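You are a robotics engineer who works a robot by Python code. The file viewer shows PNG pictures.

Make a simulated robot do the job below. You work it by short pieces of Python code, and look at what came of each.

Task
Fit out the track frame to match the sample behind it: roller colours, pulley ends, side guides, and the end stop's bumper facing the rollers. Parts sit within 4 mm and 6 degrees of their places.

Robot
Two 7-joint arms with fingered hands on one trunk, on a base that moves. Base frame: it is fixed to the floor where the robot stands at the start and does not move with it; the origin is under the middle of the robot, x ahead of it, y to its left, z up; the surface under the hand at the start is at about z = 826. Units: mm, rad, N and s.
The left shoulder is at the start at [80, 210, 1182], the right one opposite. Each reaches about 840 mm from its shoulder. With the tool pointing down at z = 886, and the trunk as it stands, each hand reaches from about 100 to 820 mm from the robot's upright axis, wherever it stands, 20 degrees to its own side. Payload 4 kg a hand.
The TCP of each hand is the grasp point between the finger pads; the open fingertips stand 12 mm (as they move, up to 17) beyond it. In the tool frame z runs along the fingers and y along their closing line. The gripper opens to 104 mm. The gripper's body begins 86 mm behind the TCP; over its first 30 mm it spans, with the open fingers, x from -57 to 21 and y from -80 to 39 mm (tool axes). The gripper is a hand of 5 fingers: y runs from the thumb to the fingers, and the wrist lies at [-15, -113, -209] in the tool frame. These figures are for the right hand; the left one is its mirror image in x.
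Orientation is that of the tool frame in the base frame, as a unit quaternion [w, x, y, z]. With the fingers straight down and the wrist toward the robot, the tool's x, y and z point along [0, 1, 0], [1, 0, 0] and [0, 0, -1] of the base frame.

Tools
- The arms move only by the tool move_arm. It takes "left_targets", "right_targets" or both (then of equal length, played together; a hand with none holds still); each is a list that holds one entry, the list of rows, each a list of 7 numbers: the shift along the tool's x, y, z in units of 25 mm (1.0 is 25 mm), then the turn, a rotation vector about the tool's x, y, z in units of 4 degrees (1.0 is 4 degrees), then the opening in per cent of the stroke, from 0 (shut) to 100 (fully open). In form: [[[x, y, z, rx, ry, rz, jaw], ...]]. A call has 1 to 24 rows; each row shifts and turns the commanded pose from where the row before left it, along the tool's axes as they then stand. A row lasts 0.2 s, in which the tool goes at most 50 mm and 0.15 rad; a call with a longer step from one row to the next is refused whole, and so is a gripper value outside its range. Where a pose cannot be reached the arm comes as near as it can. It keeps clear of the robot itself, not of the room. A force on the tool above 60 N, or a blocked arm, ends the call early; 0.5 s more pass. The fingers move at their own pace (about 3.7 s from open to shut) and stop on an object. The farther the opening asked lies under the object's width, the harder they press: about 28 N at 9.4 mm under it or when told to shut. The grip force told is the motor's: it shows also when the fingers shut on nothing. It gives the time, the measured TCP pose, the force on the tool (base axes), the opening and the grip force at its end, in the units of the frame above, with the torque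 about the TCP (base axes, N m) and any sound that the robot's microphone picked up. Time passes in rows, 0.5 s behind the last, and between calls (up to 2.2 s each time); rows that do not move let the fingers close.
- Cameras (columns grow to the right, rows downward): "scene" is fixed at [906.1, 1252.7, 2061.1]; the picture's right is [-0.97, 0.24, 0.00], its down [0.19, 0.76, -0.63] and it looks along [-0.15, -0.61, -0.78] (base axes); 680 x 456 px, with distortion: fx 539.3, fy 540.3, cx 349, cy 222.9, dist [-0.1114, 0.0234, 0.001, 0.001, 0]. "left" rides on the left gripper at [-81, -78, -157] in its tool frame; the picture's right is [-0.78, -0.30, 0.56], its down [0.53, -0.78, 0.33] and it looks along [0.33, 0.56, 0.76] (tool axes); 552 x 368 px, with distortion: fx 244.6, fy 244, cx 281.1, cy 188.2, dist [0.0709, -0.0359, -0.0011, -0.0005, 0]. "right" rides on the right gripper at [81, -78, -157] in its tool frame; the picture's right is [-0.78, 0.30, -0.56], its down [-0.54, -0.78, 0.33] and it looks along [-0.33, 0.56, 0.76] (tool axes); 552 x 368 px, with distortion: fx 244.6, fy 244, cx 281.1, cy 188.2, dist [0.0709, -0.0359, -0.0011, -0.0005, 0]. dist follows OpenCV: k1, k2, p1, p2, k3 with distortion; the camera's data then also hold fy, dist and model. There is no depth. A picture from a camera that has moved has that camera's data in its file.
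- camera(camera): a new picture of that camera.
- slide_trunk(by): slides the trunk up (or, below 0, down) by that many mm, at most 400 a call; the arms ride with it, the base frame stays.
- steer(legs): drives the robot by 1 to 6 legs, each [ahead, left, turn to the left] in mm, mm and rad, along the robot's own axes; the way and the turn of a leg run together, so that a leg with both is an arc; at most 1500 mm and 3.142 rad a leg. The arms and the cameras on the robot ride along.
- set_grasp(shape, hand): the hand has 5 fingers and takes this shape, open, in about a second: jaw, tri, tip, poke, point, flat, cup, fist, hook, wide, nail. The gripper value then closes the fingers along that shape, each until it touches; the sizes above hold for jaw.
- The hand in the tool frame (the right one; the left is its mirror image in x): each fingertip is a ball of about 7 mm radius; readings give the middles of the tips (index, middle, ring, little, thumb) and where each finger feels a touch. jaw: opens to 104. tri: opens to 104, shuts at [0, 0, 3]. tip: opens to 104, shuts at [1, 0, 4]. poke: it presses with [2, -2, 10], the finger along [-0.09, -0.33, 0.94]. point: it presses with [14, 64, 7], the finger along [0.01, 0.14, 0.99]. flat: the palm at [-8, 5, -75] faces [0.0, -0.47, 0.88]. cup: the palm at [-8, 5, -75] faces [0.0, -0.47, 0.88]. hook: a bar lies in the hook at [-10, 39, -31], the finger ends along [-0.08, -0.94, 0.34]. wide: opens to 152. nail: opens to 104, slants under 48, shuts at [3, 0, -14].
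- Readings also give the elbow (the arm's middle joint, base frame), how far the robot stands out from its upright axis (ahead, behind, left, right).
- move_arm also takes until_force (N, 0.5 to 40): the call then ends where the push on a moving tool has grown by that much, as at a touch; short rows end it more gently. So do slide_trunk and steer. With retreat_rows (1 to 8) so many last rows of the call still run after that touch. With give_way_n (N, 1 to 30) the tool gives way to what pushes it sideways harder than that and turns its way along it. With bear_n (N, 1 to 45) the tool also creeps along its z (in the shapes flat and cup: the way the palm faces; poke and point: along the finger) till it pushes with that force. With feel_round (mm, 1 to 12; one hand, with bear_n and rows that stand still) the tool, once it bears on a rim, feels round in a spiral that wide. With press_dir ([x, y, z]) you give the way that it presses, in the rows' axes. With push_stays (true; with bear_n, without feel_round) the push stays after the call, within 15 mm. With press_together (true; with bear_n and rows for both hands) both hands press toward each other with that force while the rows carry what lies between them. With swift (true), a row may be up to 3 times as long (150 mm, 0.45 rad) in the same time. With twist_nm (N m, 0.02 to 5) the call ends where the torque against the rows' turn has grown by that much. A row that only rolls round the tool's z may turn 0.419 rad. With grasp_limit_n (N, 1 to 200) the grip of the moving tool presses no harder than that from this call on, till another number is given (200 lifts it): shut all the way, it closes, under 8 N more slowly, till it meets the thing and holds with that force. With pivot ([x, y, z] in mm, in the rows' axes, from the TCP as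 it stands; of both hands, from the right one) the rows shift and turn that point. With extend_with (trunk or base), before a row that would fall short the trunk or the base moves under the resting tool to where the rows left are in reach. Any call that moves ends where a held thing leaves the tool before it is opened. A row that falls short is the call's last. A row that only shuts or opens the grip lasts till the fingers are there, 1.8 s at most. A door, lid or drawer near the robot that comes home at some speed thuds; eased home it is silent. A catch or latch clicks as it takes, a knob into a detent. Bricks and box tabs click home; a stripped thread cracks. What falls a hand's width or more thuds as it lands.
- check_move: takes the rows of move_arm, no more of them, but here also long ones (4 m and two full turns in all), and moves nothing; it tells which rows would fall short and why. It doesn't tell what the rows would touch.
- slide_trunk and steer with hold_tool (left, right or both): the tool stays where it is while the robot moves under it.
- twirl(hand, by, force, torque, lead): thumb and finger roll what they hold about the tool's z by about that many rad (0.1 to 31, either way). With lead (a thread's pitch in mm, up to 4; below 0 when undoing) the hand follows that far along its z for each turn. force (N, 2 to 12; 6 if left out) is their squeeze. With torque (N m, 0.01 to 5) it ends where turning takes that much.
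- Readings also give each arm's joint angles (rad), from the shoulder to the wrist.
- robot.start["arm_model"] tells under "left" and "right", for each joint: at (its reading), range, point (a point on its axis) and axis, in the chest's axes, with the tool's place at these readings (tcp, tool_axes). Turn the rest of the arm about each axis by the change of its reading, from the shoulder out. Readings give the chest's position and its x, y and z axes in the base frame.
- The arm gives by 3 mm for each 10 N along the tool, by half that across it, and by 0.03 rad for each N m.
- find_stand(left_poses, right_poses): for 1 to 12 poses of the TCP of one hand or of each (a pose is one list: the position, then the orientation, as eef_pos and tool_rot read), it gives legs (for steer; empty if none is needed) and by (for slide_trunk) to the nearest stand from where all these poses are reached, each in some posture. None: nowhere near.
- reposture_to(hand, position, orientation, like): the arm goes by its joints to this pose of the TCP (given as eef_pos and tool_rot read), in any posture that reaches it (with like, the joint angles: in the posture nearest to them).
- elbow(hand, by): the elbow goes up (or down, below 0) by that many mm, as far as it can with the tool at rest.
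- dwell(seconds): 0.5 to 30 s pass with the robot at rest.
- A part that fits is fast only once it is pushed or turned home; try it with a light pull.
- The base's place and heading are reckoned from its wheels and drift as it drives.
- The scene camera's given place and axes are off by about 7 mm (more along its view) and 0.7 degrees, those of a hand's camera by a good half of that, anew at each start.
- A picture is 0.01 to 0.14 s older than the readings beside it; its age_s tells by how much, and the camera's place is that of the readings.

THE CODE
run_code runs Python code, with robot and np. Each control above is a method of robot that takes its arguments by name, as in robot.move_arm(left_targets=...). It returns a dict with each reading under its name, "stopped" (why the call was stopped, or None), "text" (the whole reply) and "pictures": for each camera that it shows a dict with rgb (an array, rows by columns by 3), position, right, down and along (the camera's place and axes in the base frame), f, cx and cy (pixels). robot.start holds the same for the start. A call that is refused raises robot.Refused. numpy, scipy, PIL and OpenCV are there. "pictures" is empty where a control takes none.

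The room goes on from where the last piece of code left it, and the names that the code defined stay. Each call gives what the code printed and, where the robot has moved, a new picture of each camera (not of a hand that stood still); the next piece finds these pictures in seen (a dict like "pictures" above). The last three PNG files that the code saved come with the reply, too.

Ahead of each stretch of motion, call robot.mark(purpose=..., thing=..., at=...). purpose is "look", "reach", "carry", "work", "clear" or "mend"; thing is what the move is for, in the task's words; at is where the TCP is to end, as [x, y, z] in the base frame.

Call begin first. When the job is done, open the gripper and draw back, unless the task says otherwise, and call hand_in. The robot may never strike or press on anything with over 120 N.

Request:
begin()

```text
The code runs in /workdir/runs/start0.
t: 0.0
left_eef_pos: [355.3, 323.8, 1077.0]
left_tool_rot: [0.0, 0.707, 0.707, -0.001]
left_force: [0.1, -0.3, 0.1]
left_moment: [0.04, -0.04, 0.0]
left_grip_width: 103.6
left_gripper_force: 0.1
left_shape: jaw
left_fingertips: [[-6.1, 58.1, 2.4], [11.2, 59.3, 4.4], [28.3, 60.0, 0.4], [43.3, 56.6, -19.5], [-0.3, -59.1, 2.5]]
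left_joint angles: [-1.765, -1.161, 2.454, 2.227, 1.306, -1.962, 0.456]
left_elbow: [116.1, 477.0, 1045.9]
right_eef_pos: [592.0, -37.5, 1134.4]
right_tool_rot: [-0.001, 0.706, 0.708, -0.001]
right_force: [-0.8, 0.9, 0.3]
right_moment: [0.0, 0.0, 0.01]
right_grip_width: 104.0
right_gripper_force: 0.0
right_shape: jaw
right_fingertips: [[5.8, 57.8, 3.6], [-10.3, 58.4, 3.5], [-28.6, 58.8, -0.5], [-42.8, 57.7, -19.1], [0.3, -59.1, 1.0]]
right_joint angles: [0.005, 1.412, -0.62, 1.295, 0.447, -1.922, 0.634]
right_elbow: [375.1, -224.3, 1116.2]
trunk travel left (down, up): [-557.0, 283.0]
robot x, y, heading: [0.1, 0.5, 0.0]
stands out: [667.0, 270.0, 550.0, 290.0]
chest position: [3.8, 1.7, 1182.2]
chest axes: [[1.0, 0.0, -0.0025], [0.0, 1.0, -0.0011], [0.0025, 0.0011, 1.0]]
at 0 s; pictures: scene, right, left
```

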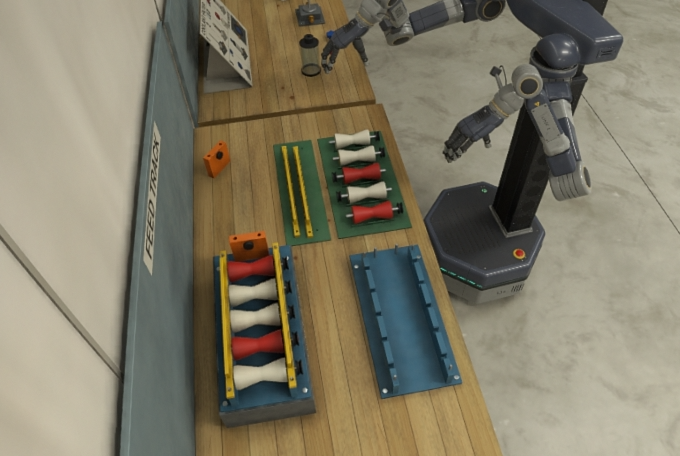

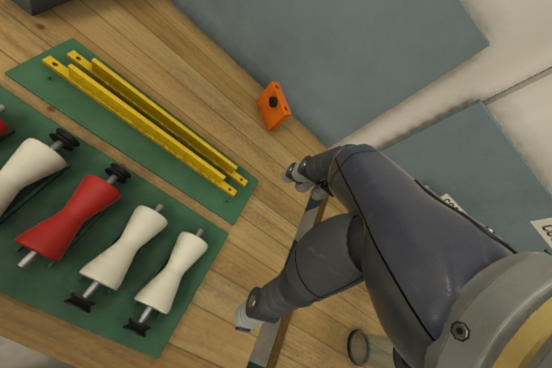

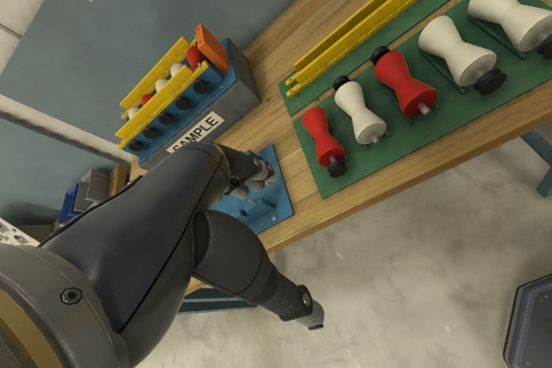

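```python
import cv2, pickle, json
from PIL import Image
S=robot.start
print(S.keys())
for k,v in S['pictures'].items():
    print(k,{a:(b if a!='rgb' else b.shape) for a,b in v.items()})
print(S['arm_model'])
def crop(img,box,s,name):
    x0,y0,x1,y1=box
    c=cv2.resize(img[y0:y1,x0:x1],None,fx=s,fy=s,interpolation=cv2.INTER_CUBIC)
    Image.fromarray(c).save(name)
sc=S['pictures']['scene']['rgb']
crop(sc,(190,220,340,440),5,'a.png')
crop(sc,(330,230,480,410),6,'b.png')
crop(sc,(190,120,420,260),5,'c.png')
```

```text
dict_keys(['stopped', 'text', 't', 'left_eef_pos', 'left_tool_rot', 'left_force', 'left_moment', 'left_grip_width', 'left_gripper_force', 'left_shape', 'left_fingertips', 'left_joint angles', 'left_elbow', 'right_eef_pos', 'right_tool_rot', 'right_force', 'right_moment', 'right_grip_width', 'right_gripper_force', 'right_shape', 'right_fingertips', 'right_joint angles', 'right_elbow', 'trunk travel left (down, up)', 'robot x, y, heading', 'stands out', 'chest position', 'chest axes', 'pictures', 'arm_model'])
scene {'position': array([ 906.1, 1252.7, 2061.1]), 'right': array([-0.9696,  0.2448,  0.    ]), 'down': array([ 0.191 ,  0.7566, -0.6254]), 'along': array([-0.1531, -0.6064, -0.7803]), 'f': 539.3, 'cx': 349.0, 'cy': 222.9, 'fy': 540.3, 'dist': array([-0.1114,  0.0234,  0.001 ,  0.001 ,  0.    ]), 'model': 'radial', 'age_s': 0.031, 'rgb': (456, 680, 3)}
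right {'position': array([ 513.1,   44.1, 1291.6]), 'right': array([ 0.2959, -0.776 ,  0.5571]), 'down': array([-0.7772, -0.5346, -0.3318]), 'along': array([ 0.5552, -0.3348, -0.7613]), 'f': 244.6, 'cx': 281.1, 'cy': 188.2, 'fy': 244.0, 'dist': array([ 0.0709, -0.0359, -0.0011, -0.0005,  0.    ]), 'model': 'radial', 'age_s': 0.02, 'rgb': (368, 552, 3)}
left {'position': array([ 277.4,  243.5, 1234.4]), 'right': array([-0.2973, -0.7766, -0.5555]), 'down': array([-0.7782,  0.5342, -0.3303]), 'along': array([ 0.5532,  0.3341, -0.7631]), 'f': 244.6, 'cx': 281.1, 'cy': 188.2, 'fy': 244.0, 'dist': array([ 0.0709, -0.0359, -0.0011, -0.0005,  0.    ]), 'model': 'radial', 'age_s': 0.025, 'rgb': (368, 552, 3)}
{'left': {'at': [-1.76453, -1.15995, 2.45358, 2.22739, 1.30551, -1.9621, 0.45553], 'range': [[-1.8675, 1.8675], [-1.15192, 2.16421], [-2.56563, 2.56563], [0.03491, 2.56563], [-2.86234, 2.86234], [-2.00713, 2.00713], [-3.00197, 3.00197]], 'point': [[76.9, 208.6, 70.5], [77.0, 208.7, 0.5], [93.0, 289.7, -35.3], [116.7, 475.1, -133.1], [146.9, 419.6, -58.1], [234.8, 336.6, 106.2], [277.1, 336.6, 50.4]], 'axis': [[-0.0025, -0.0011, 1.0], [-0.9813, 0.1925, -0.0023], [-0.1775, -0.9001, 0.3979], [0.7107, -0.3969, -0.5808], [-0.4308, 0.407, -0.8054], [-0.3502, -0.898, -0.2664], [-0.6045, -0.0006, 0.7966]], 'slides': [False, False, False, False, False, False, False], 'tcp': [349.0, 321.7, -102.7], 'tool_axes': [[-0.0003, 1.0, 0.0005], [1.0, 0.0003, 0.0033], [0.0033, 0.0005, -1.0]]}, 'right': {'at': [0.00593, 1.41197, -0.61994, 1.29469, 0.44663, -1.92126, 0.63443], 'range': [[-1.8675, 1.8675], [-1.15192, 2.16421], [-2.56563, 2.56563], [0.03491, 2.56563], [-2.86234, 2.86234], [-2.00713, 2.00713], [-3.00197, 3.00197]], 'point': [[76.9, -211.4, 70.1], [77.0, -211.3, 0.1], [165.9, -211.8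, -13.9], [370.8, -224.6, -62.7], [390.3, -168.0, 14.9], [470.8, -54.6, 164.2], [513.1, -54.5, 108.4]], 'axis': [[0.0025, 0.0011, -1.0], [-0.0059, -1.0, -0.0011], [0.9878, -0.0057, -0.1556], [0.0856, -0.8151, 0.573], [0.3944, 0.5558, 0.7317], [0.4724, -0.8057, 0.3574], [0.6048, 0.0014, -0.7964]], 'slides': [False, False, False, False, False, False, False], 'tcp': [585.1, -39.2, -44.6], 'tool_axes': [[-0.0006, 1.0, 0.0014], [1.0, 0.0006, 0.0038], [0.0038, 0.0014, -1.0]]}}
at 0 s; pictures: a.png, b.png, c.png
```

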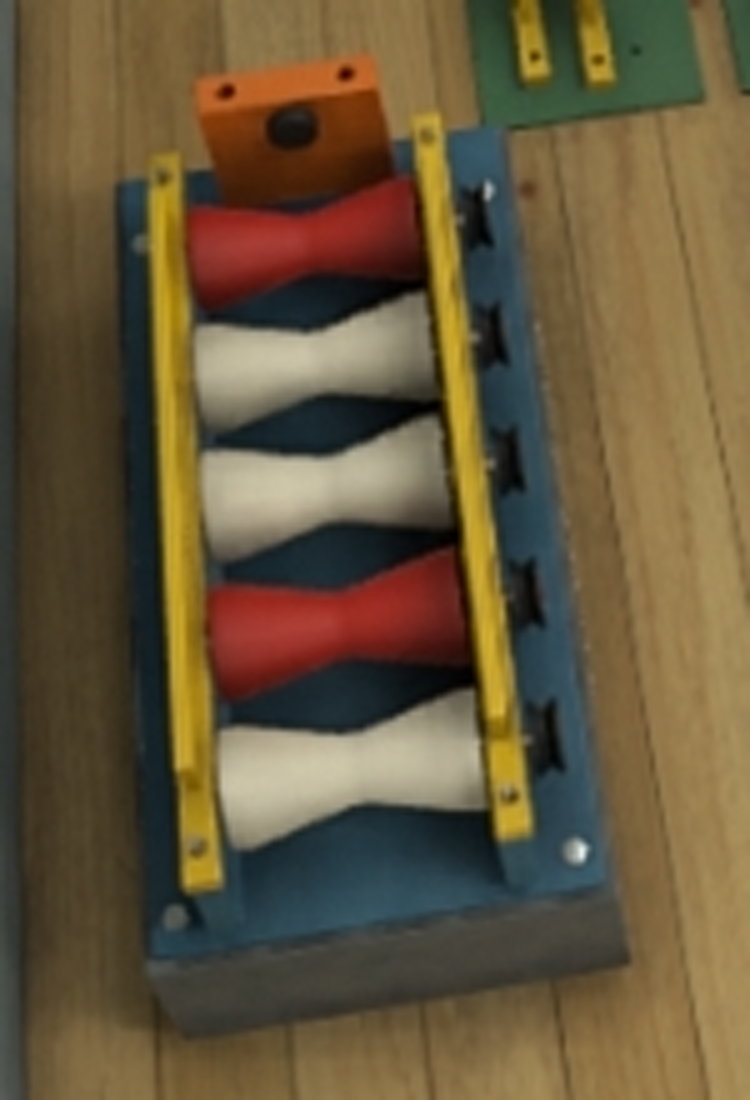

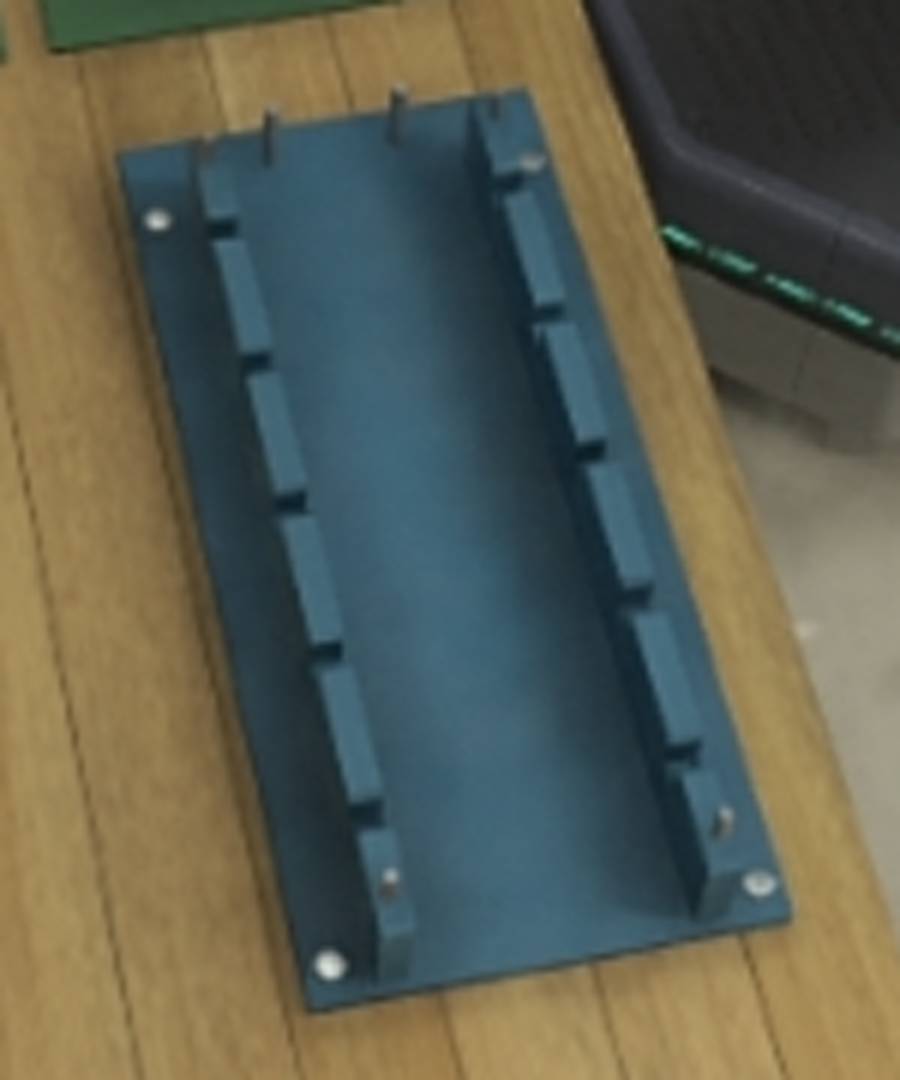

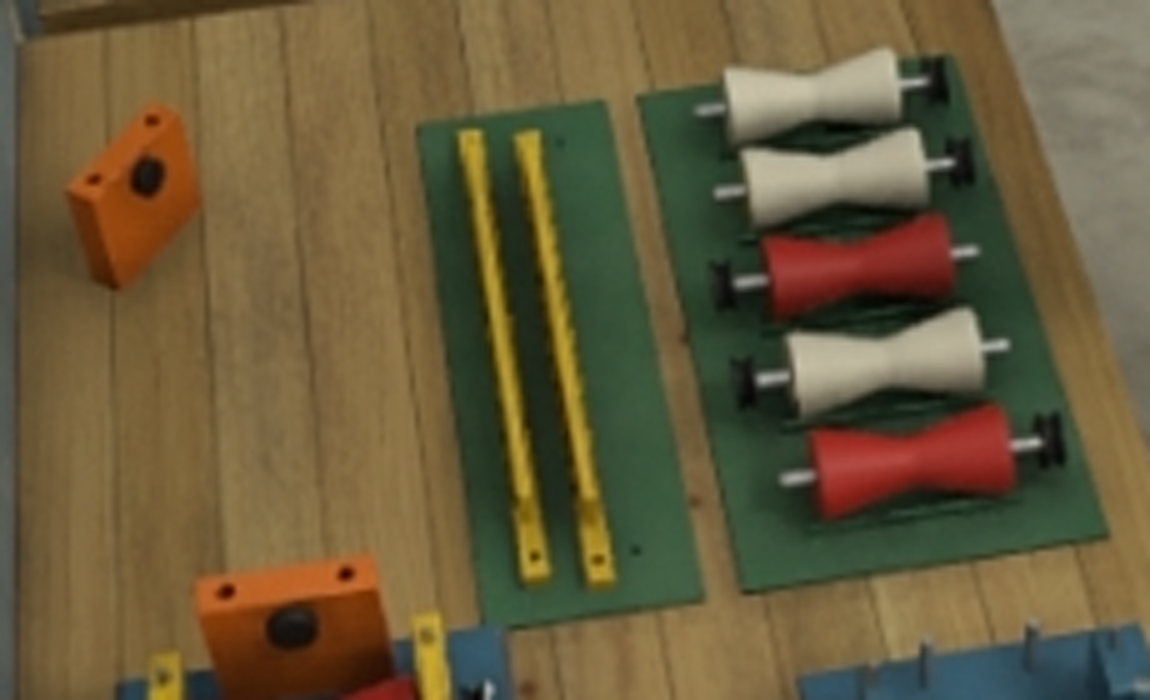

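```python
L0=S['pictures']['left'];R0=S['pictures']['right'];C0=S['pictures']['scene']
crop(L0['rgb'],(100,10,320,240),5,'a.png')
crop(L0['rgb'],(270,0,552,210),4,'b.png')
crop(R0['rgb'],(0,20,310,368),3.5,'c.png')
```

```text
at 0 s; pictures: a.png, b.png, c.png
```

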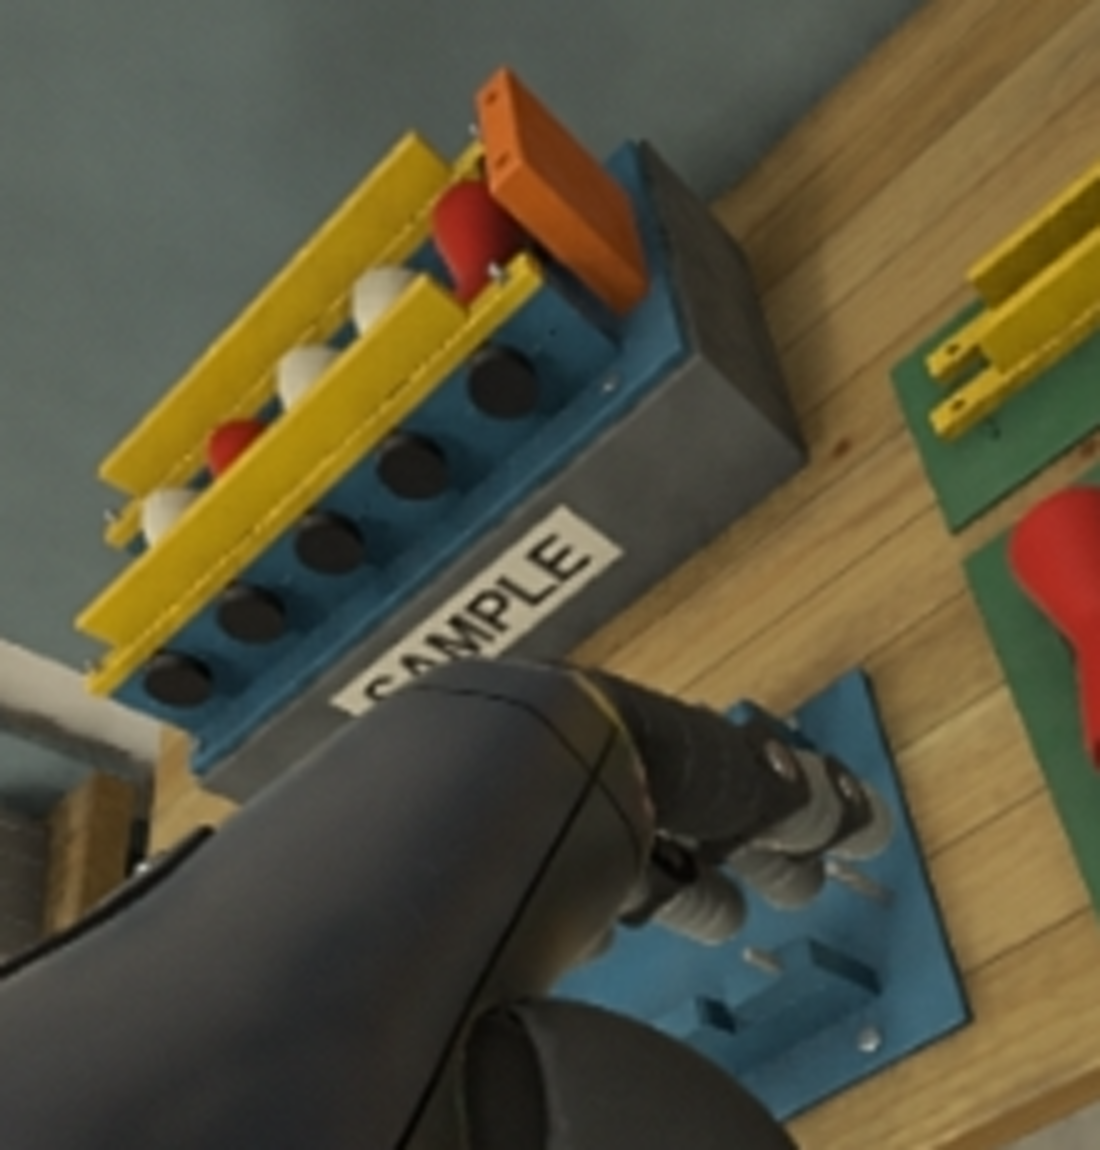

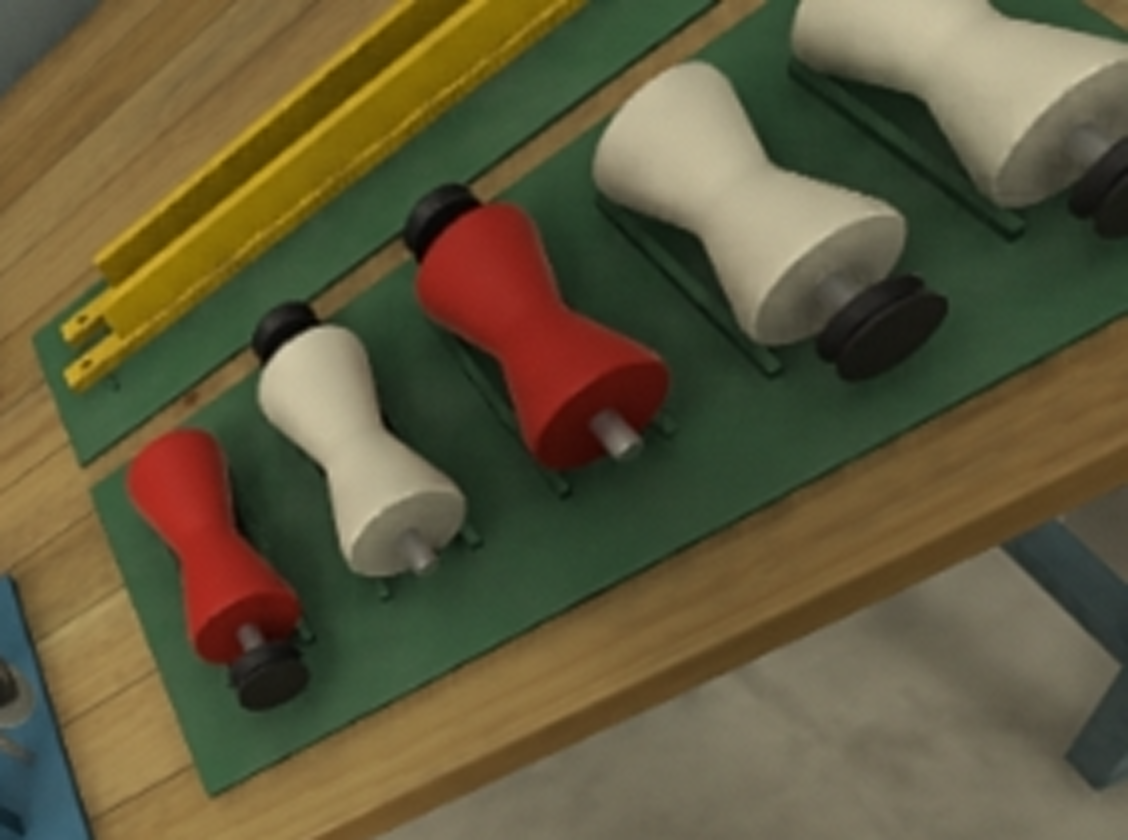

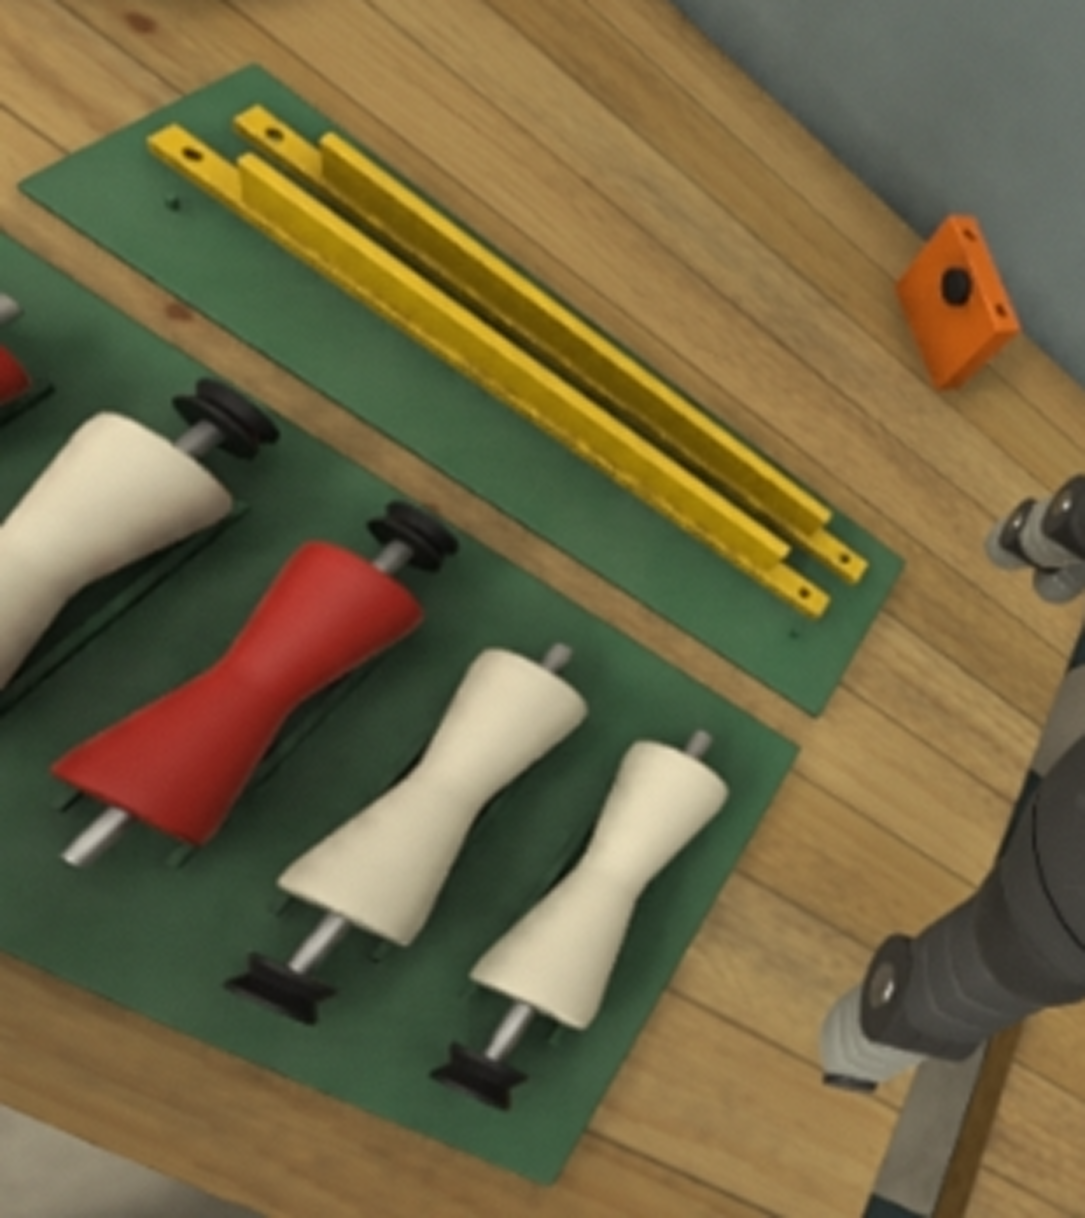

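```python
from scipy.spatial.transform import Rotation as Rot
from scipy.optimize import least_squares
np.set_printoptions(precision=1,suppress=True,linewidth=160)
def KD(c): return np.array([[c['f'],0,c['cx']],[0,c['fy'],c['cy']],[0,0,1.]]),np.array(c['dist'],float)
def RC(c):
    M=np.array([c['right'],c['down'],c['along']],float)
    u,_,v=np.linalg.svd(M); return u@v
def proj(c,P):
    P=np.atleast_2d(np.array(P,float)); q=(P-c['position'])@RC(c).T
    x=q[:,0]/q[:,2];y=q[:,1]/q[:,2];k1,k2,p1,p2,k3=c['dist'];r2=x*x+y*y
    f=1+k1*r2+k2*r2*r2+k3*r2**3
    return np.stack([c['f']*(x*f+2*p1*x*y+p2*(r2+2*x*x))+c['cx'],c['fy']*(y*f+p1*(r2+2*y*y)+2*p2*x*y)+c['cy']],1)
def ray(c,uv):
    K,D=KD(c)
    n=cv2.undistortPointsIter(np.array(uv,float).reshape(1,1,2),K,D,None,None,(3,100,1e-9)).ravel()
    d=RC(c).T@np.array([n[0],n[1],1]); return d/np.linalg.norm(d)
def onz(c,uv,z):
    d=ray(c,uv);return c['position']+d*(z-c['position'][2])/d[2]
def tri(obs):
    A=np.zeros((3,3));b=np.zeros(3)
    for c,uv in obs:
        d=ray(c,uv);M=np.eye(3)-np.outer(d,d);A+=M;b+=M@c['position']
    P=np.linalg.solve(A,b)
    return P,[ (proj(c,P)[0]-uv).round(1).tolist() for c,uv in obs]
def px(box,s,x,y): return np.array([box[0]+(x+.5)/s-.5,box[1]+(y+.5)/s-.5])
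sa=lambda x,y:px((190,220),5,x,y); sb=lambda x,y:px((330,230),6,x,y); scc=lambda x,y:px((190,120),5,x,y)
la=lambda x,y:px((100,10),5,x,y); lb=lambda x,y:px((270,0),4,x,y); rc=lambda x,y:px((0,20),3.5,x,y)
pts={
'gm_farL':[(C0,scc(484,627)),(L0,lb(33,338)),(R0,rc(255,63))],
'gm_nearL':[(C0,scc(704,601)),(L0,lb(83,465)),(R0,rc(18,186))],
'gm_farR':[(C0,scc(417,125)),(R0,rc(905,563))],
'gm_nearR':[(C0,scc(606,100)),(R0,rc(817,716))],
'rm_farR':[(C0,scc(637,95)),(R0,rc(799,746))],
'rm_nearR':[(C0,scc(955,54)),(R0,rc(552,1186))],
'rm_farL':[(C0,scc(743,593)),(L0,lb(92,489))],
'rm_nearL':[(C0,scc(1108,537)),(L0,lb(212,797))],
'g1holeL':[(C0,scc(597,560)),(L0,lb(87,365)),(R0,rc(192,153))],
'g2holeL':[(C0,scc(534,556)),(L0,lb(83,321)),(R0,rc(274,133))],
'g1holeR':[(C0,scc(528,141)),(R0,rc(804,593))],
'g2holeR':[(C0,scc(470,139)),(R0,rc(845,559))],
'stopH1':[(C0,scc(94,179)),(R0,rc(969,234))],
'stopH2':[(C0,scc(152,120)),(R0,rc(1001,310))],
'r3tip':[(C0,scc(978,251)),(L0,lb(627,446)),(R0,rc(72,858))],
'fr_nearR':[(C0,sb(527,89)),(L0,la(968,1018))],
'fr_farR':[(C0,sb(118,153)),(L0,la(861,669))],
'bolt_nearR':[(C0,sb(531,160)),(L0,la(869,1039))],
'pin_nearR':[(C0,sb(495,97)),(L0,la(749,955))],
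'spin_near':[(C0,sb(401,90)),(L0,la(832,866))],
'S_h1':[(C0,sa(346,73)),(L0,la(503,160))],
'S_h2':[(C0,sa(226,91)),(L0,la(491,97))],
'S_pin':[(C0,sa(428,131)),(L0,la(493,270))],
}
for k,o in pts.items():
    P,e=tri(o);print(k,P,e,[onz(c,uv,828)[:2] for c,uv in o])
```

```text
gm_farL [859.5 324.5 828.2] [[-1.4, -1.0], [-0.7, 0.8], [-1.3, 1.4]] [array([856.4, 328.8]), array([860.3, 322. ]), array([864. , 325.5])]
gm_nearL [734.3 334.3 825.2] [[-1.7, -1.1], [-0.6, 1.4], [-1.6, 1.2]] [array([730.9, 341.4]), array([733.7, 330.8]), array([736.1, 332.8])]
gm_farR [829.7 -95.8 827.2] [[-0.6, -0.6], [-1.1, 0.4]] [array([828.2, -91.5]), array([831.9, -97.6])]
gm_nearR [703.1 -85.6 829.2] [[-0.7, -0.5], [-1.4, 0.7]] [array([701. , -83.9]), array([706.3, -87.9])]
rm_farR [682.  -83.6 830.4] [[-0.7, -0.4], [-1.2, 0.7]] [array([679.8, -83.5]), array([685.3, -85.9])]
rm_nearR [465.8 -70.7 829.3] [[-1.4, -0.1], [-2.8, 3.3]] [array([460.9, -70.7]), array([470.2, -72.5])]
rm_farL [709.8 335.6 826.5] [[-1.1, -1.1], [-0.3, 1.9]] [array([707.9, 341.3]), array([712.6, 332.5])]
rm_nearL [493.8 350.7 827.3] [[-0.9, -0.5], [-0.2, 1.6]] [array([492.1, 353.7]), array([496. , 348.8])]
g1holeL [788.4 300.9 838.1] [[-1.3, -0.9], [-0.6, 0.9], [-1.5, 1.3]] [array([784.3, 297.3]), array([802.6, 300. ]), array([798.2, 307.1])]
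g2holeL [823.2 289.5 838.6] [[-1.4, -0.9], [-0.5, 0.7], [-1.6, 1.2]] [array([819.2, 285.5]), array([838.6, 288.6]), array([834.6, 295.5])]
g1holeR [761.7 -43.3 842.9] [[-0.3, -0.2], [-0.6, 0.3]] [array([759.1, -57.7]), array([771.3, -47.1])]
g2holeR [798.1 -56.  841.8] [[-0.3, -0.3], [-0.6, 0.2]] [array([796.1, -69.2]), array([808.3, -60.1])]
stopH1 [1036.7  -14.5  905.8] [[-0.7, -0.9], [-1.4, 0.4]] [array([1043.6,  -94.9]), array([1148.1,  -29.2])]
stopH2 [996.5 -58.4 906. ] [[-0.6, -0.9], [-1.3, 0.4]] [array([1000.8, -142. ]), array([1099.5,  -82.3])]
r3tip [513.5 136.9 857.4] [[-1.7, -0.4], [-0.1, 1.2], [-4.0, 2.3]] [array([499.4, 112.8]), array([533.7, 127.4]), array([517.5, 141.6])]
fr_nearR [498.5 417.1 831. ] [[-1.3, -0.6], [-0.3, 2.0]] [array([494.7, 417.9]), array([503.6, 416.2])]
fr_farR [694.  403.5 829.2] [[-1.0, -0.9], [-0.2, 1.6]] [array([691.7, 406.3]), array([698.9, 401.9])]
bolt_nearR [511.8 459.9 836.3] [[-1.4, -0.6], [-0.3, 2.0]] [array([506. , 457.4]), array([520.4, 462.1])]
pin_nearR [536.  464.  898.9] [[-1.1, -0.6], [-0.3, 1.7]] [array([510.9, 418.7]), array([594.4, 508.5])]
spin_near [568.5 431.2 872.9] [[-1.3, -0.8], [-0.3, 2.1]] [array([552.8, 403.8]), array([609., 452.])]
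S_h1 [ 925.7  405.8 1002.4] [[-0.8, -1.2], [0.1, 1.7]] [array([927.3, 271.1]), array([1425.3,  525.9])]
S_h2 [ 985.4  402.5 1003. ] [[-0.8, -1.3], [0.1, 1.8]] [array([996.8, 267. ]), array([1534.8,  520.8])]
S_pin [891.9 438.9 986.8] [[-1.0, -1.3], [0.0, 1.9]] [array([887.8, 323.8]), array([1298. ,  562.2])]
at 0 s; pictures: none, as the robot has not moved
```

```python
def adj(c,d):
    # d: 3 translation (cam axes, mm), 3 rotation (cam axes, rad)
    M=RC(c); M2=(M.T@Rot.from_rotvec(d[3:6]).as_matrix()).T
    o=dict(c); o['position']=c['position']+M.T@d[:3]; o['right'],o['down'],o['along']=M2; return o
cams0=[C0,L0,R0]
names=list(pts)
P0=np.array([tri(pts[k])[0] for k in names])
def idx(c): return [i for i,x in enumerate(cams0) if x is c][0]
def res(p):
    cs=[adj(c,p[6*i:6*i+6]) for i,c in enumerate(cams0)]
    P=p[19:].reshape(-1,3);r=[]
    for k,X in zip(names,P):
        for c,uv in pts[k]: r+=list((proj(cs[idx(c)],X)[0]-uv)/0.35)
        if k[:3] in('gm_','rm_'): r.append((X[2]-p[18])/0.3)
    r.append((p[18]-828)/2)
    r+=list(p[:3]/np.array([4,4,7]))+list(p[3:6]/0.008)
    for i in(1,2): r+=list(p[6*i:6*i+3]/2.5)+list(p[6*i+3:6*i+6]/0.005)
    return np.array(r)
sol=least_squares(res,np.r_[np.zeros(18),828,P0.ravel()],loss='soft_l1',x_scale='jac')
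p=sol.x
for i in range(3):print(p[6*i:6*i+3],np.degrees(p[6*i+3:6*i+6]).round(2).tolist())
print(p[18],np.sqrt(np.mean(sol.fun**2)))
for k,X in zip(names,p[19:].reshape(-1,3)):print(k,X)
CAL={'scene':p[:6].copy(),'left':p[6:12].copy(),'right':p[12:18].copy()}
C1,L1,R1=[adj(c,p[6*i:6*i+6]) for i,c in enumerate(cams0)]
def top(c,x0,x1,y0,y1,z,s,name=None,grid=20):
    # picture: up=+x, left=+y
    H=int((x1-x0)*s);W=int((y1-y0)*s)
    xs=x1-(np.arange(H)+.5)/s; ys=y1-(np.arange(W)+.5)/s
    X,Y=np.meshgrid(xs,ys,indexing='ij')
    uv=proj(c,np.stack([X.ravel(),Y.ravel(),np.full(X.size,z)],1)).reshape(H,W,2).astype(np.float32)
    im=cv2.remap(c['rgb'],uv[...,0],uv[...,1],cv2.INTER_CUBIC)
    if grid:
        for x in range(int(np.ceil(x0/grid))*grid,int(x1),grid):
            r=int((x1-x)*s);cv2.line(im,(0,r),(8,r),(255,255,255),1);cv2.putText(im,str(x),(10,r+4),0,0.35,(255,255,255),1)
        for y in range(int(np.ceil(y0/grid))*grid,int(y1),grid):
            r=int((y1-y)*s);cv2.line(im,(r,0),(r,8),(255,255,255),1);cv2.putText(im,str(y),(r-10,20),0,0.35,(255,255,255),1)
    if name: Image.fromarray(im).save(name)
    return im
top(C1,470,760,390,860,882,2.5,'a.png')
top(C1,440,740,-100,370,856,2.5,'b.png')
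top(R1,440,740,-100,370,856,2.5,'c.png');
```

```text
[-0.9 -3.8  4.2] [-0.07, -0.19, 0.31]
[ 0.1  0.3 -0.7] [-0.1, -0.03, -0.11]
[ 0.  -2.4 -1.5] [-0.44, 0.07, -0.23]
825.9639609531118 0.5520933544295528
gm_farL [862.1 323.9 826.1]
gm_nearL [735.2 332.5 825.9]
gm_farR [831.9 -99.6 825.9]
gm_nearR [705.4 -89.9 826. ]
rm_farR [684.3 -88.1 826. ]
rm_nearR [467.4 -74.4 826. ]
rm_farL [713.4 334.4 826. ]
rm_nearL [496.6 349.7 825.9]
g1holeL [790.3 300.  837.1]
g2holeL [825.3 288.4 837.4]
g1holeR [763.1 -46.3 840.8]
g2holeR [800.  -59.3 839.4]
stopH1 [1039.3  -17.8  904.8]
stopH2 [999.1 -61.9 905. ]
r3tip [515.5 135.6 855.8]
fr_nearR [501.6 416.  829.6]
fr_farR [697.4 402.6 828.5]
bolt_nearR [514.8 458.8 835.2]
pin_nearR [538.8 463.3 898. ]
spin_near [571.7 430.3 872. ]
S_h1 [ 928.5  405.4 1003.6]
S_h2 [ 988.1  402.1 1004.4]
S_pin [894.8 438.4 987.9]
at 0 s; pictures: a.png, b.png, c.png
```

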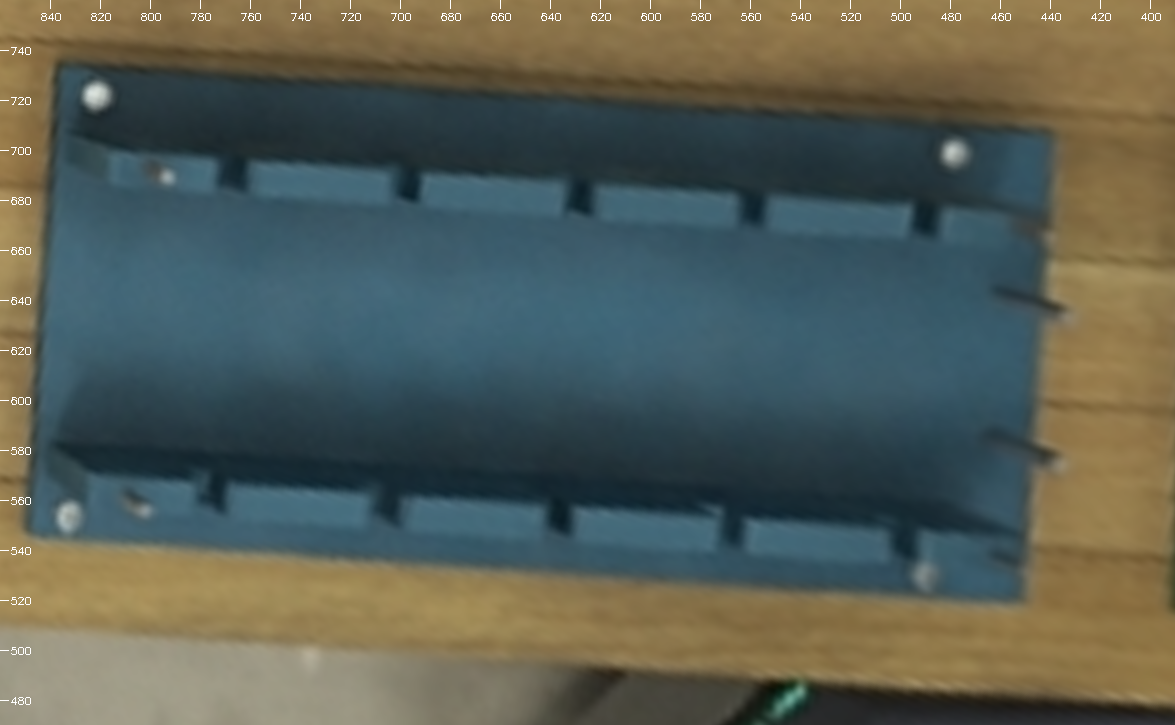

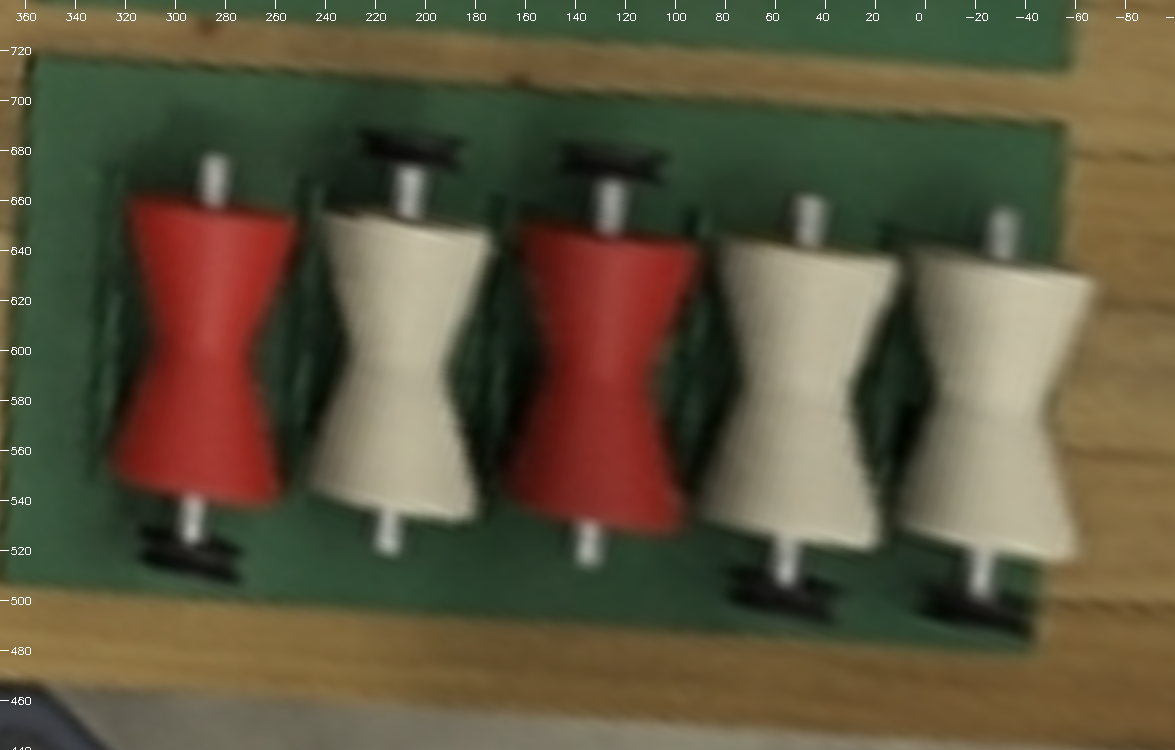

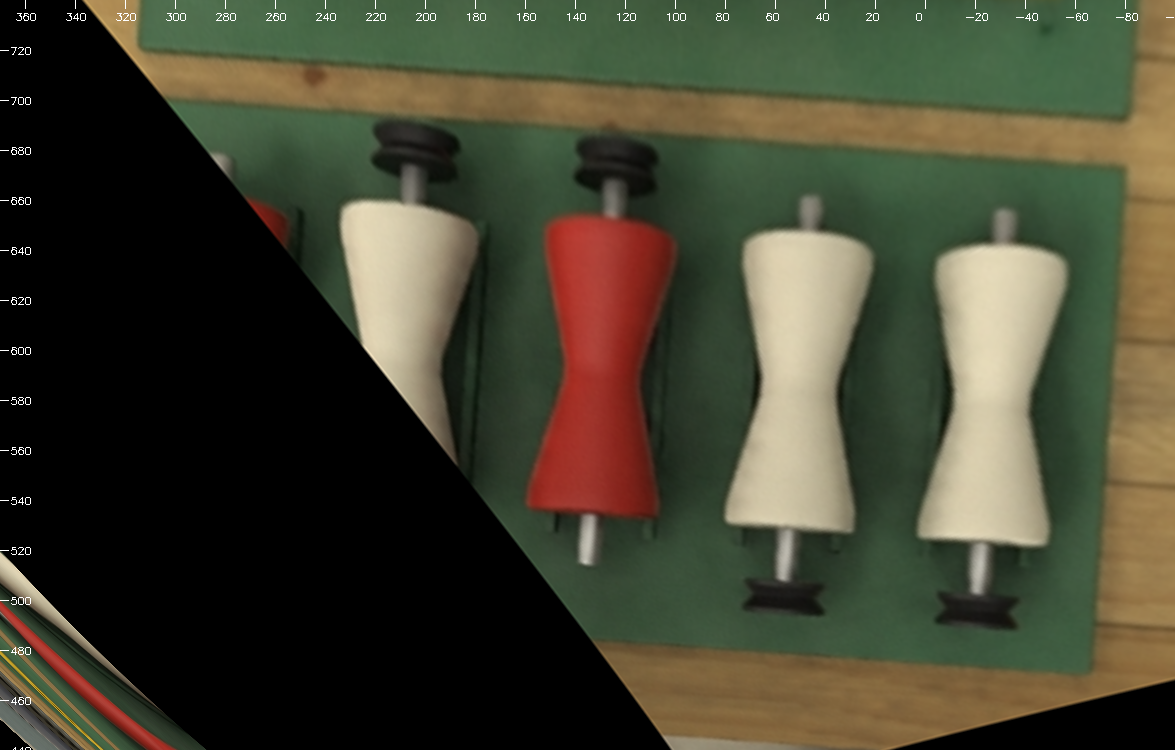

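```python
AM=S['arm_model']
def rv(ax,a):
    x,y,z=ax;c=np.cos(a);s=np.sin(a);C=1-c
    return np.array([[c+x*x*C,x*y*C-z*s,x*z*C+y*s],[y*x*C+z*s,c+y*y*C,y*z*C-x*s],[z*x*C-y*s,z*y*C+x*s,c+z*z*C]])
AMn={h:dict(at=np.array(m['at']),pt=np.array(m['point']),ax=np.array(m['axis'])/np.linalg.norm(m['axis'],axis=1)[:,None],tcp=np.array(m['tcp']),T=np.array(m['tool_axes']).T,rg=np.array(m['range'])) for h,m in AM.items()}
def fk(h,q,full=False):
    m=AMn[h];R=np.eye(3);t=np.zeros(3);ps=[];axs=[]
    for i in range(7):
        ps.append(R@m['pt'][i]+t);axs.append(R@m['ax'][i])
        Ri=rv(m['ax'][i],q[i]-m['at'][i]);ti=m['pt'][i]-Ri@m['pt'][i]
        t=R@ti+t;R=R@Ri
    if full:return R@m['tcp']+t,R@m['T'],np.array(ps),np.array(axs)
    return R@m['tcp']+t,R@m['T']
def ik(h,P,R,q0,it=80,mg=0.03):
    q=np.array(q0,float);rg=AMn[h]['rg']
    for _ in range(it):
        p,r,ps,axs=fk(h,q,True)
        e=np.r_[(P-p)/200,Rot.from_matrix(R@r.T).as_rotvec()]
        if np.linalg.norm(e)<1e-3:break
        J=np.r_[np.cross(axs,p-ps).T/200,axs.T]
        for _2 in range(2):
            dq=J.T@np.linalg.solve(J@J.T+0.003*np.eye(6),e)
            bl=((q<=rg[:,0]+mg+1e-6)&(dq<0))|((q>=rg[:,1]-mg-1e-6)&(dq>0))
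            if not bl.any():break
            J[:,bl]=0
        dq*=min(1,0.4/max(1e-9,np.abs(dq).max()))
        q=np.clip(q+dq,rg[:,0]+mg,rg[:,1]-mg)
    return q,np.linalg.norm(e)
RD=np.array([[0,1,0],[1,0,0],[0,0,-1.]])
def Rz(d): return rv([0,0,1],np.radians(d))
def down(yaw): return Rz(yaw)@RD
def q2R(q): return Rot.from_quat([q[1],q[2],q[3],q[0]]).as_matrix()
def R2q(R):
    q=Rot.from_matrix(R).as_quat();return [q[3],q[0],q[1],q[2]]
# yaw range continuous from yaw 0, for left hand, by position relative to chest
for dz in(-330,-250,-420):
  print('dz',dz)
  for x in(350,450,550,620):
    row=[]
    for y in(-150,0,150,300,450,600):
        q,e=ik('left',np.array([x,y,dz]),down(0),S['left_joint angles'],200)
        if e>0.01: row.append('   ----   ');continue
        lim=[]
        for sg in(-1,1):
            qq=q.copy();a=0
            while abs(a)<200:
                qq,e=ik('left',np.array([x,y,dz]),down(a+sg*10),qq)
                if e>0.01:break
                a+=sg*10
            lim.append(a)
        row.append('%4d..%4d'%tuple(lim))
    print(x,row)
```

```text
dz -330
350 ['-200.. 130', '-200.. 170', ' -80.. 200', '-120.. 200', '-110..  90', ' -60.. 140']
450 ['-160..  80', '-200.. 160', '   ----   ', ' -70..  30', ' -60..  70', ' -20..  80']
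550 ['-110..  50', '-140.. 100', '   ----   ', '   ----   ', '   ----   ', '   ----   ']
620 [' -70..  20', '-100..  70', '   ----   ', '   ----   ', '   ----   ', '   ----   ']
dz -250
350 ['-200.. 130', '-170.. 170', '-200.. 200', '-110..  50', ' -80..  80', ' -40.. 100']
450 ['-160..  90', '-200.. 160', '   ----   ', ' -60..  20', ' -50..  60', ' -20..  80']
550 ['-110..  50', '-140.. 110', '   ----   ', '   ----   ', '   ----   ', '   ----   ']
620 [' -80..  30', '-100..  80', '   ----   ', '   ----   ', '   ----   ', '   ----   ']
dz -420
350 ['-200.. 110', '-200.. 170', ' -90.. 200', '-110.. 200', '-110.. 200', ' -60.. 130']
450 ['-140..  70', '-200.. 150', ' -30.. 190', ' -60..  50', ' -60..  70', ' -20..  80']
550 [' -90..  30', '-120..  90', '   ----   ', '   ----   ', '   ----   ', '   ----   ']
620 [' -60..  10', ' -80..  60', '   ----   ', '   ----   ', '   ----   ', '   ----   ']
at 0 s; pictures: none, as the robot has not moved
```

```python
QN=np.array(S['right_joint angles'])
print(fk('left',QN))
for dz in(-330,-420,-500):
  print('dz',dz)
  for x in(350,400,450,500,550,620):
    row=[]
    for y in(-150,0,100,200,300,450,600):
        q,e=ik('left',np.array([x,y,dz]),down(0),QN,200)
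        if e>0.01: row.append('   ----   ');continue
        lim=[]
        for sg in(-1,1):
            qq=q.copy();a=0
            while abs(a)<200:
                qq,e=ik('left',np.array([x,y,dz]),down(a+sg*10),qq)
                if e>0.01:break
                a+=sg*10
            lim.append(a)
        row.append('%4d..%4d'%tuple(lim))
    print(x,row)
```

```text
(array([584.8,  36.2, -44.7]), array([[ 0.,  1.,  0.],
       [ 1., -0.,  0.],
       [ 0.,  0., -1.]]))
dz -330
350 ['-200.. 130', '-200.. 170', '-200.. 130', '-200.. 120', '-200..  90', '-170.. 200', '-100.. 200']
400 ['-190.. 110', '-200.. 170', '-200.. 190', '-200.. 200', '-200.. 200', '-170.. 200', ' -70.. 180']
450 ['-160..  80', '-200.. 160', '-200.. 180', '-200.. 200', '-190.. 200', '-150.. 200', ' -50.. 160']
500 ['-130..  60', '-200.. 140', '-200.. 170', '-200.. 190', '-180.. 200', '-110.. 180', ' -40.. 140']
550 ['-110..  50', '-140.. 100', '-150.. 140', '-170.. 170', '-130.. 170', ' -80.. 140', ' -20.. 110']
620 [' -70..  20', '-100..  70', '-100..  90', '-100.. 110', ' -80.. 120', ' -50.. 110', '   ----   ']
dz -420
350 ['-200.. 110', '-200.. 130', '-200.. 130', '-200.. 120', '-200.. 100', '-170.. 200', ' -70.. 190']
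400 ['-170..  80', '-200.. 160', '-200.. 100', '-200.. 100', '-200..  80', '-160.. 200', ' -50.. 170']
450 ['-140..  70', '-200.. 150', '-200.. 170', '-200.. 190', '-190.. 200', '-140.. 200', ' -40.. 140']
500 ['-120..  50', '-150.. 120', '-190.. 160', '-190.. 180', '-170.. 190', ' -80.. 160', ' -20.. 120']
550 [' -90..  30', '-120..  90', '-130.. 120', '-130.. 140', '-110.. 140', ' -60.. 130', ' -10.. 100']
620 [' -60..  10', ' -80..  60', ' -90..  80', ' -80.. 100', ' -70.. 100', ' -30.. 100', '   ----   ']
dz -500
350 ['-170..  80', '-200.. 100', '-200.. 120', '-200.. 120', '-200.. 110', '-150.. 200', ' -40.. 170']
400 ['-140..  60', '-200.. 150', '-200.. 100', '-200..  90', '-190..  80', '-140.. 200', ' -30.. 150']
450 ['-120..  50', '-160.. 120', '-200.. 160', '-190.. 180', '-170.. 190', ' -90.. 170', ' -20.. 130']
500 ['-100..  30', '-130..  90', '-140.. 130', '-140.. 150', '-120.. 160', ' -60.. 140', '   0.. 100']
550 [' -70..  10', '-100..  70', '-110..  90', '-100.. 110', ' -80.. 120', ' -40.. 110', '   ----   ']
620 ['   ----   ', ' -60..  40', ' -70..  60', ' -60..  80', ' -50..  80', ' -10..  80', '   ----   ']
at 0 s; pictures: none, as the robot has not moved
```

```python
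top(C1,-400,600,-500,500,200,1,'a.png',100)
crop(L0['rgb'],(150,110,552,368),3,'b.png')
print('edge',[onz(C1,uv,824) for uv in[(384,110),(428,232),(503,455)]])
print(tri([(C1,(424,220)),(L1,(515,289))]))
for uv in[(515,289),(503,345),(547,277)]: print(uv,[onz(L1,uv,z) for z in(150,200,250)])
for uv in[(424,220),(440,266),(443,190),(476,284)]: print(uv,[onz(C1,uv,z) for z in(150,200,250)])
for uv in[(521,137),(551,165),(537,189),(545,196)]: print(uv,[onz(L1,uv,z) for z in(0,100,200,400,600)])
print(robot.find_stand(right_poses=[[1019,-40,890]+R2q(down(47))]))
```

```text
edge [array([ 422.7, -177.1,  824. ]), array([455.6, 377.7, 824. ]), array([ 500.1, 1013.6,  824. ])]
(array([300.8, 133.8, 522.6]), [[12.7, 2.8], [-3.9, -24.5]])
(515, 289) [array([250.4, 111.7, 150. ]), array([251.6, 117.8, 200. ]), array([252.8, 123.8, 250. ])]
(503, 345) [array([131.9, 231.1, 150. ]), array([138.6, 231.7, 200. ]), array([145.3, 232.2, 250. ])]
(547, 277) [array([250.1,  24.2, 150. ]), array([251.3,  34.3, 200. ]), array([252.5,  44.4, 250. ])]
(424, 220) [array([ 204.9, -166.1,  150. ]), array([ 223.2, -129.1,  200. ]), array([241.5, -92.1, 250. ])]
(440, 266) [array([221.8,  90. , 150. ]), array([239.7, 120.2, 200. ]), array([257.6, 150.5, 250. ])]
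(443, 190) [array([  55.6, -317.5,  150. ]), array([  77.9, -276.5,  200. ]), array([ 100.1, -235.6,  250. ])]
(476, 284) [array([106.9, 213.7, 150. ]), array([127.8, 240.8, 200. ]), array([148.7, 267.8, 250. ])]
(521, 137) [array([ 709.8, -270.7,    0. ]), array([ 674.7, -229.1,  100. ]), array([ 639.6, -187.5,  200. ]), array([ 569.5, -104.2,  400. ]), array([499.3, -20.9, 600. ])]
(551, 165) [array([ 562.5, -262.5,    0. ]), array([ 539.4, -221.5,  100. ]), array([ 516.2, -180.6,  200. ]), array([469.9, -98.6, 400. ]), array([423.6, -16.7, 600. ])]
(537, 189) [array([ 509. , -174.7,    0. ]), array([ 490.2, -140.9,  100. ]), array([ 471.3, -107. ,  200. ]), array([433.7, -39.3, 400. ]), array([396.1,  28.4, 600. ])]
(545, 196) [array([ 475.9, -175.6,    0. ]), array([ 459.8, -141.7,  100. ]), array([ 443.6, -107.8,  200. ]), array([411.4, -39.9, 400. ]), array([379.1,  28. , 600. ])]
{'stopped': None, 'text': 'legs: [[450.0, 150.0, 0.0]]\nby: 0.0', 'legs': [[450.0, 150.0, 0.0]], 'by': 0.0, 'pictures': {}}
at 0 s; pictures: scene, a.png, b.png
```

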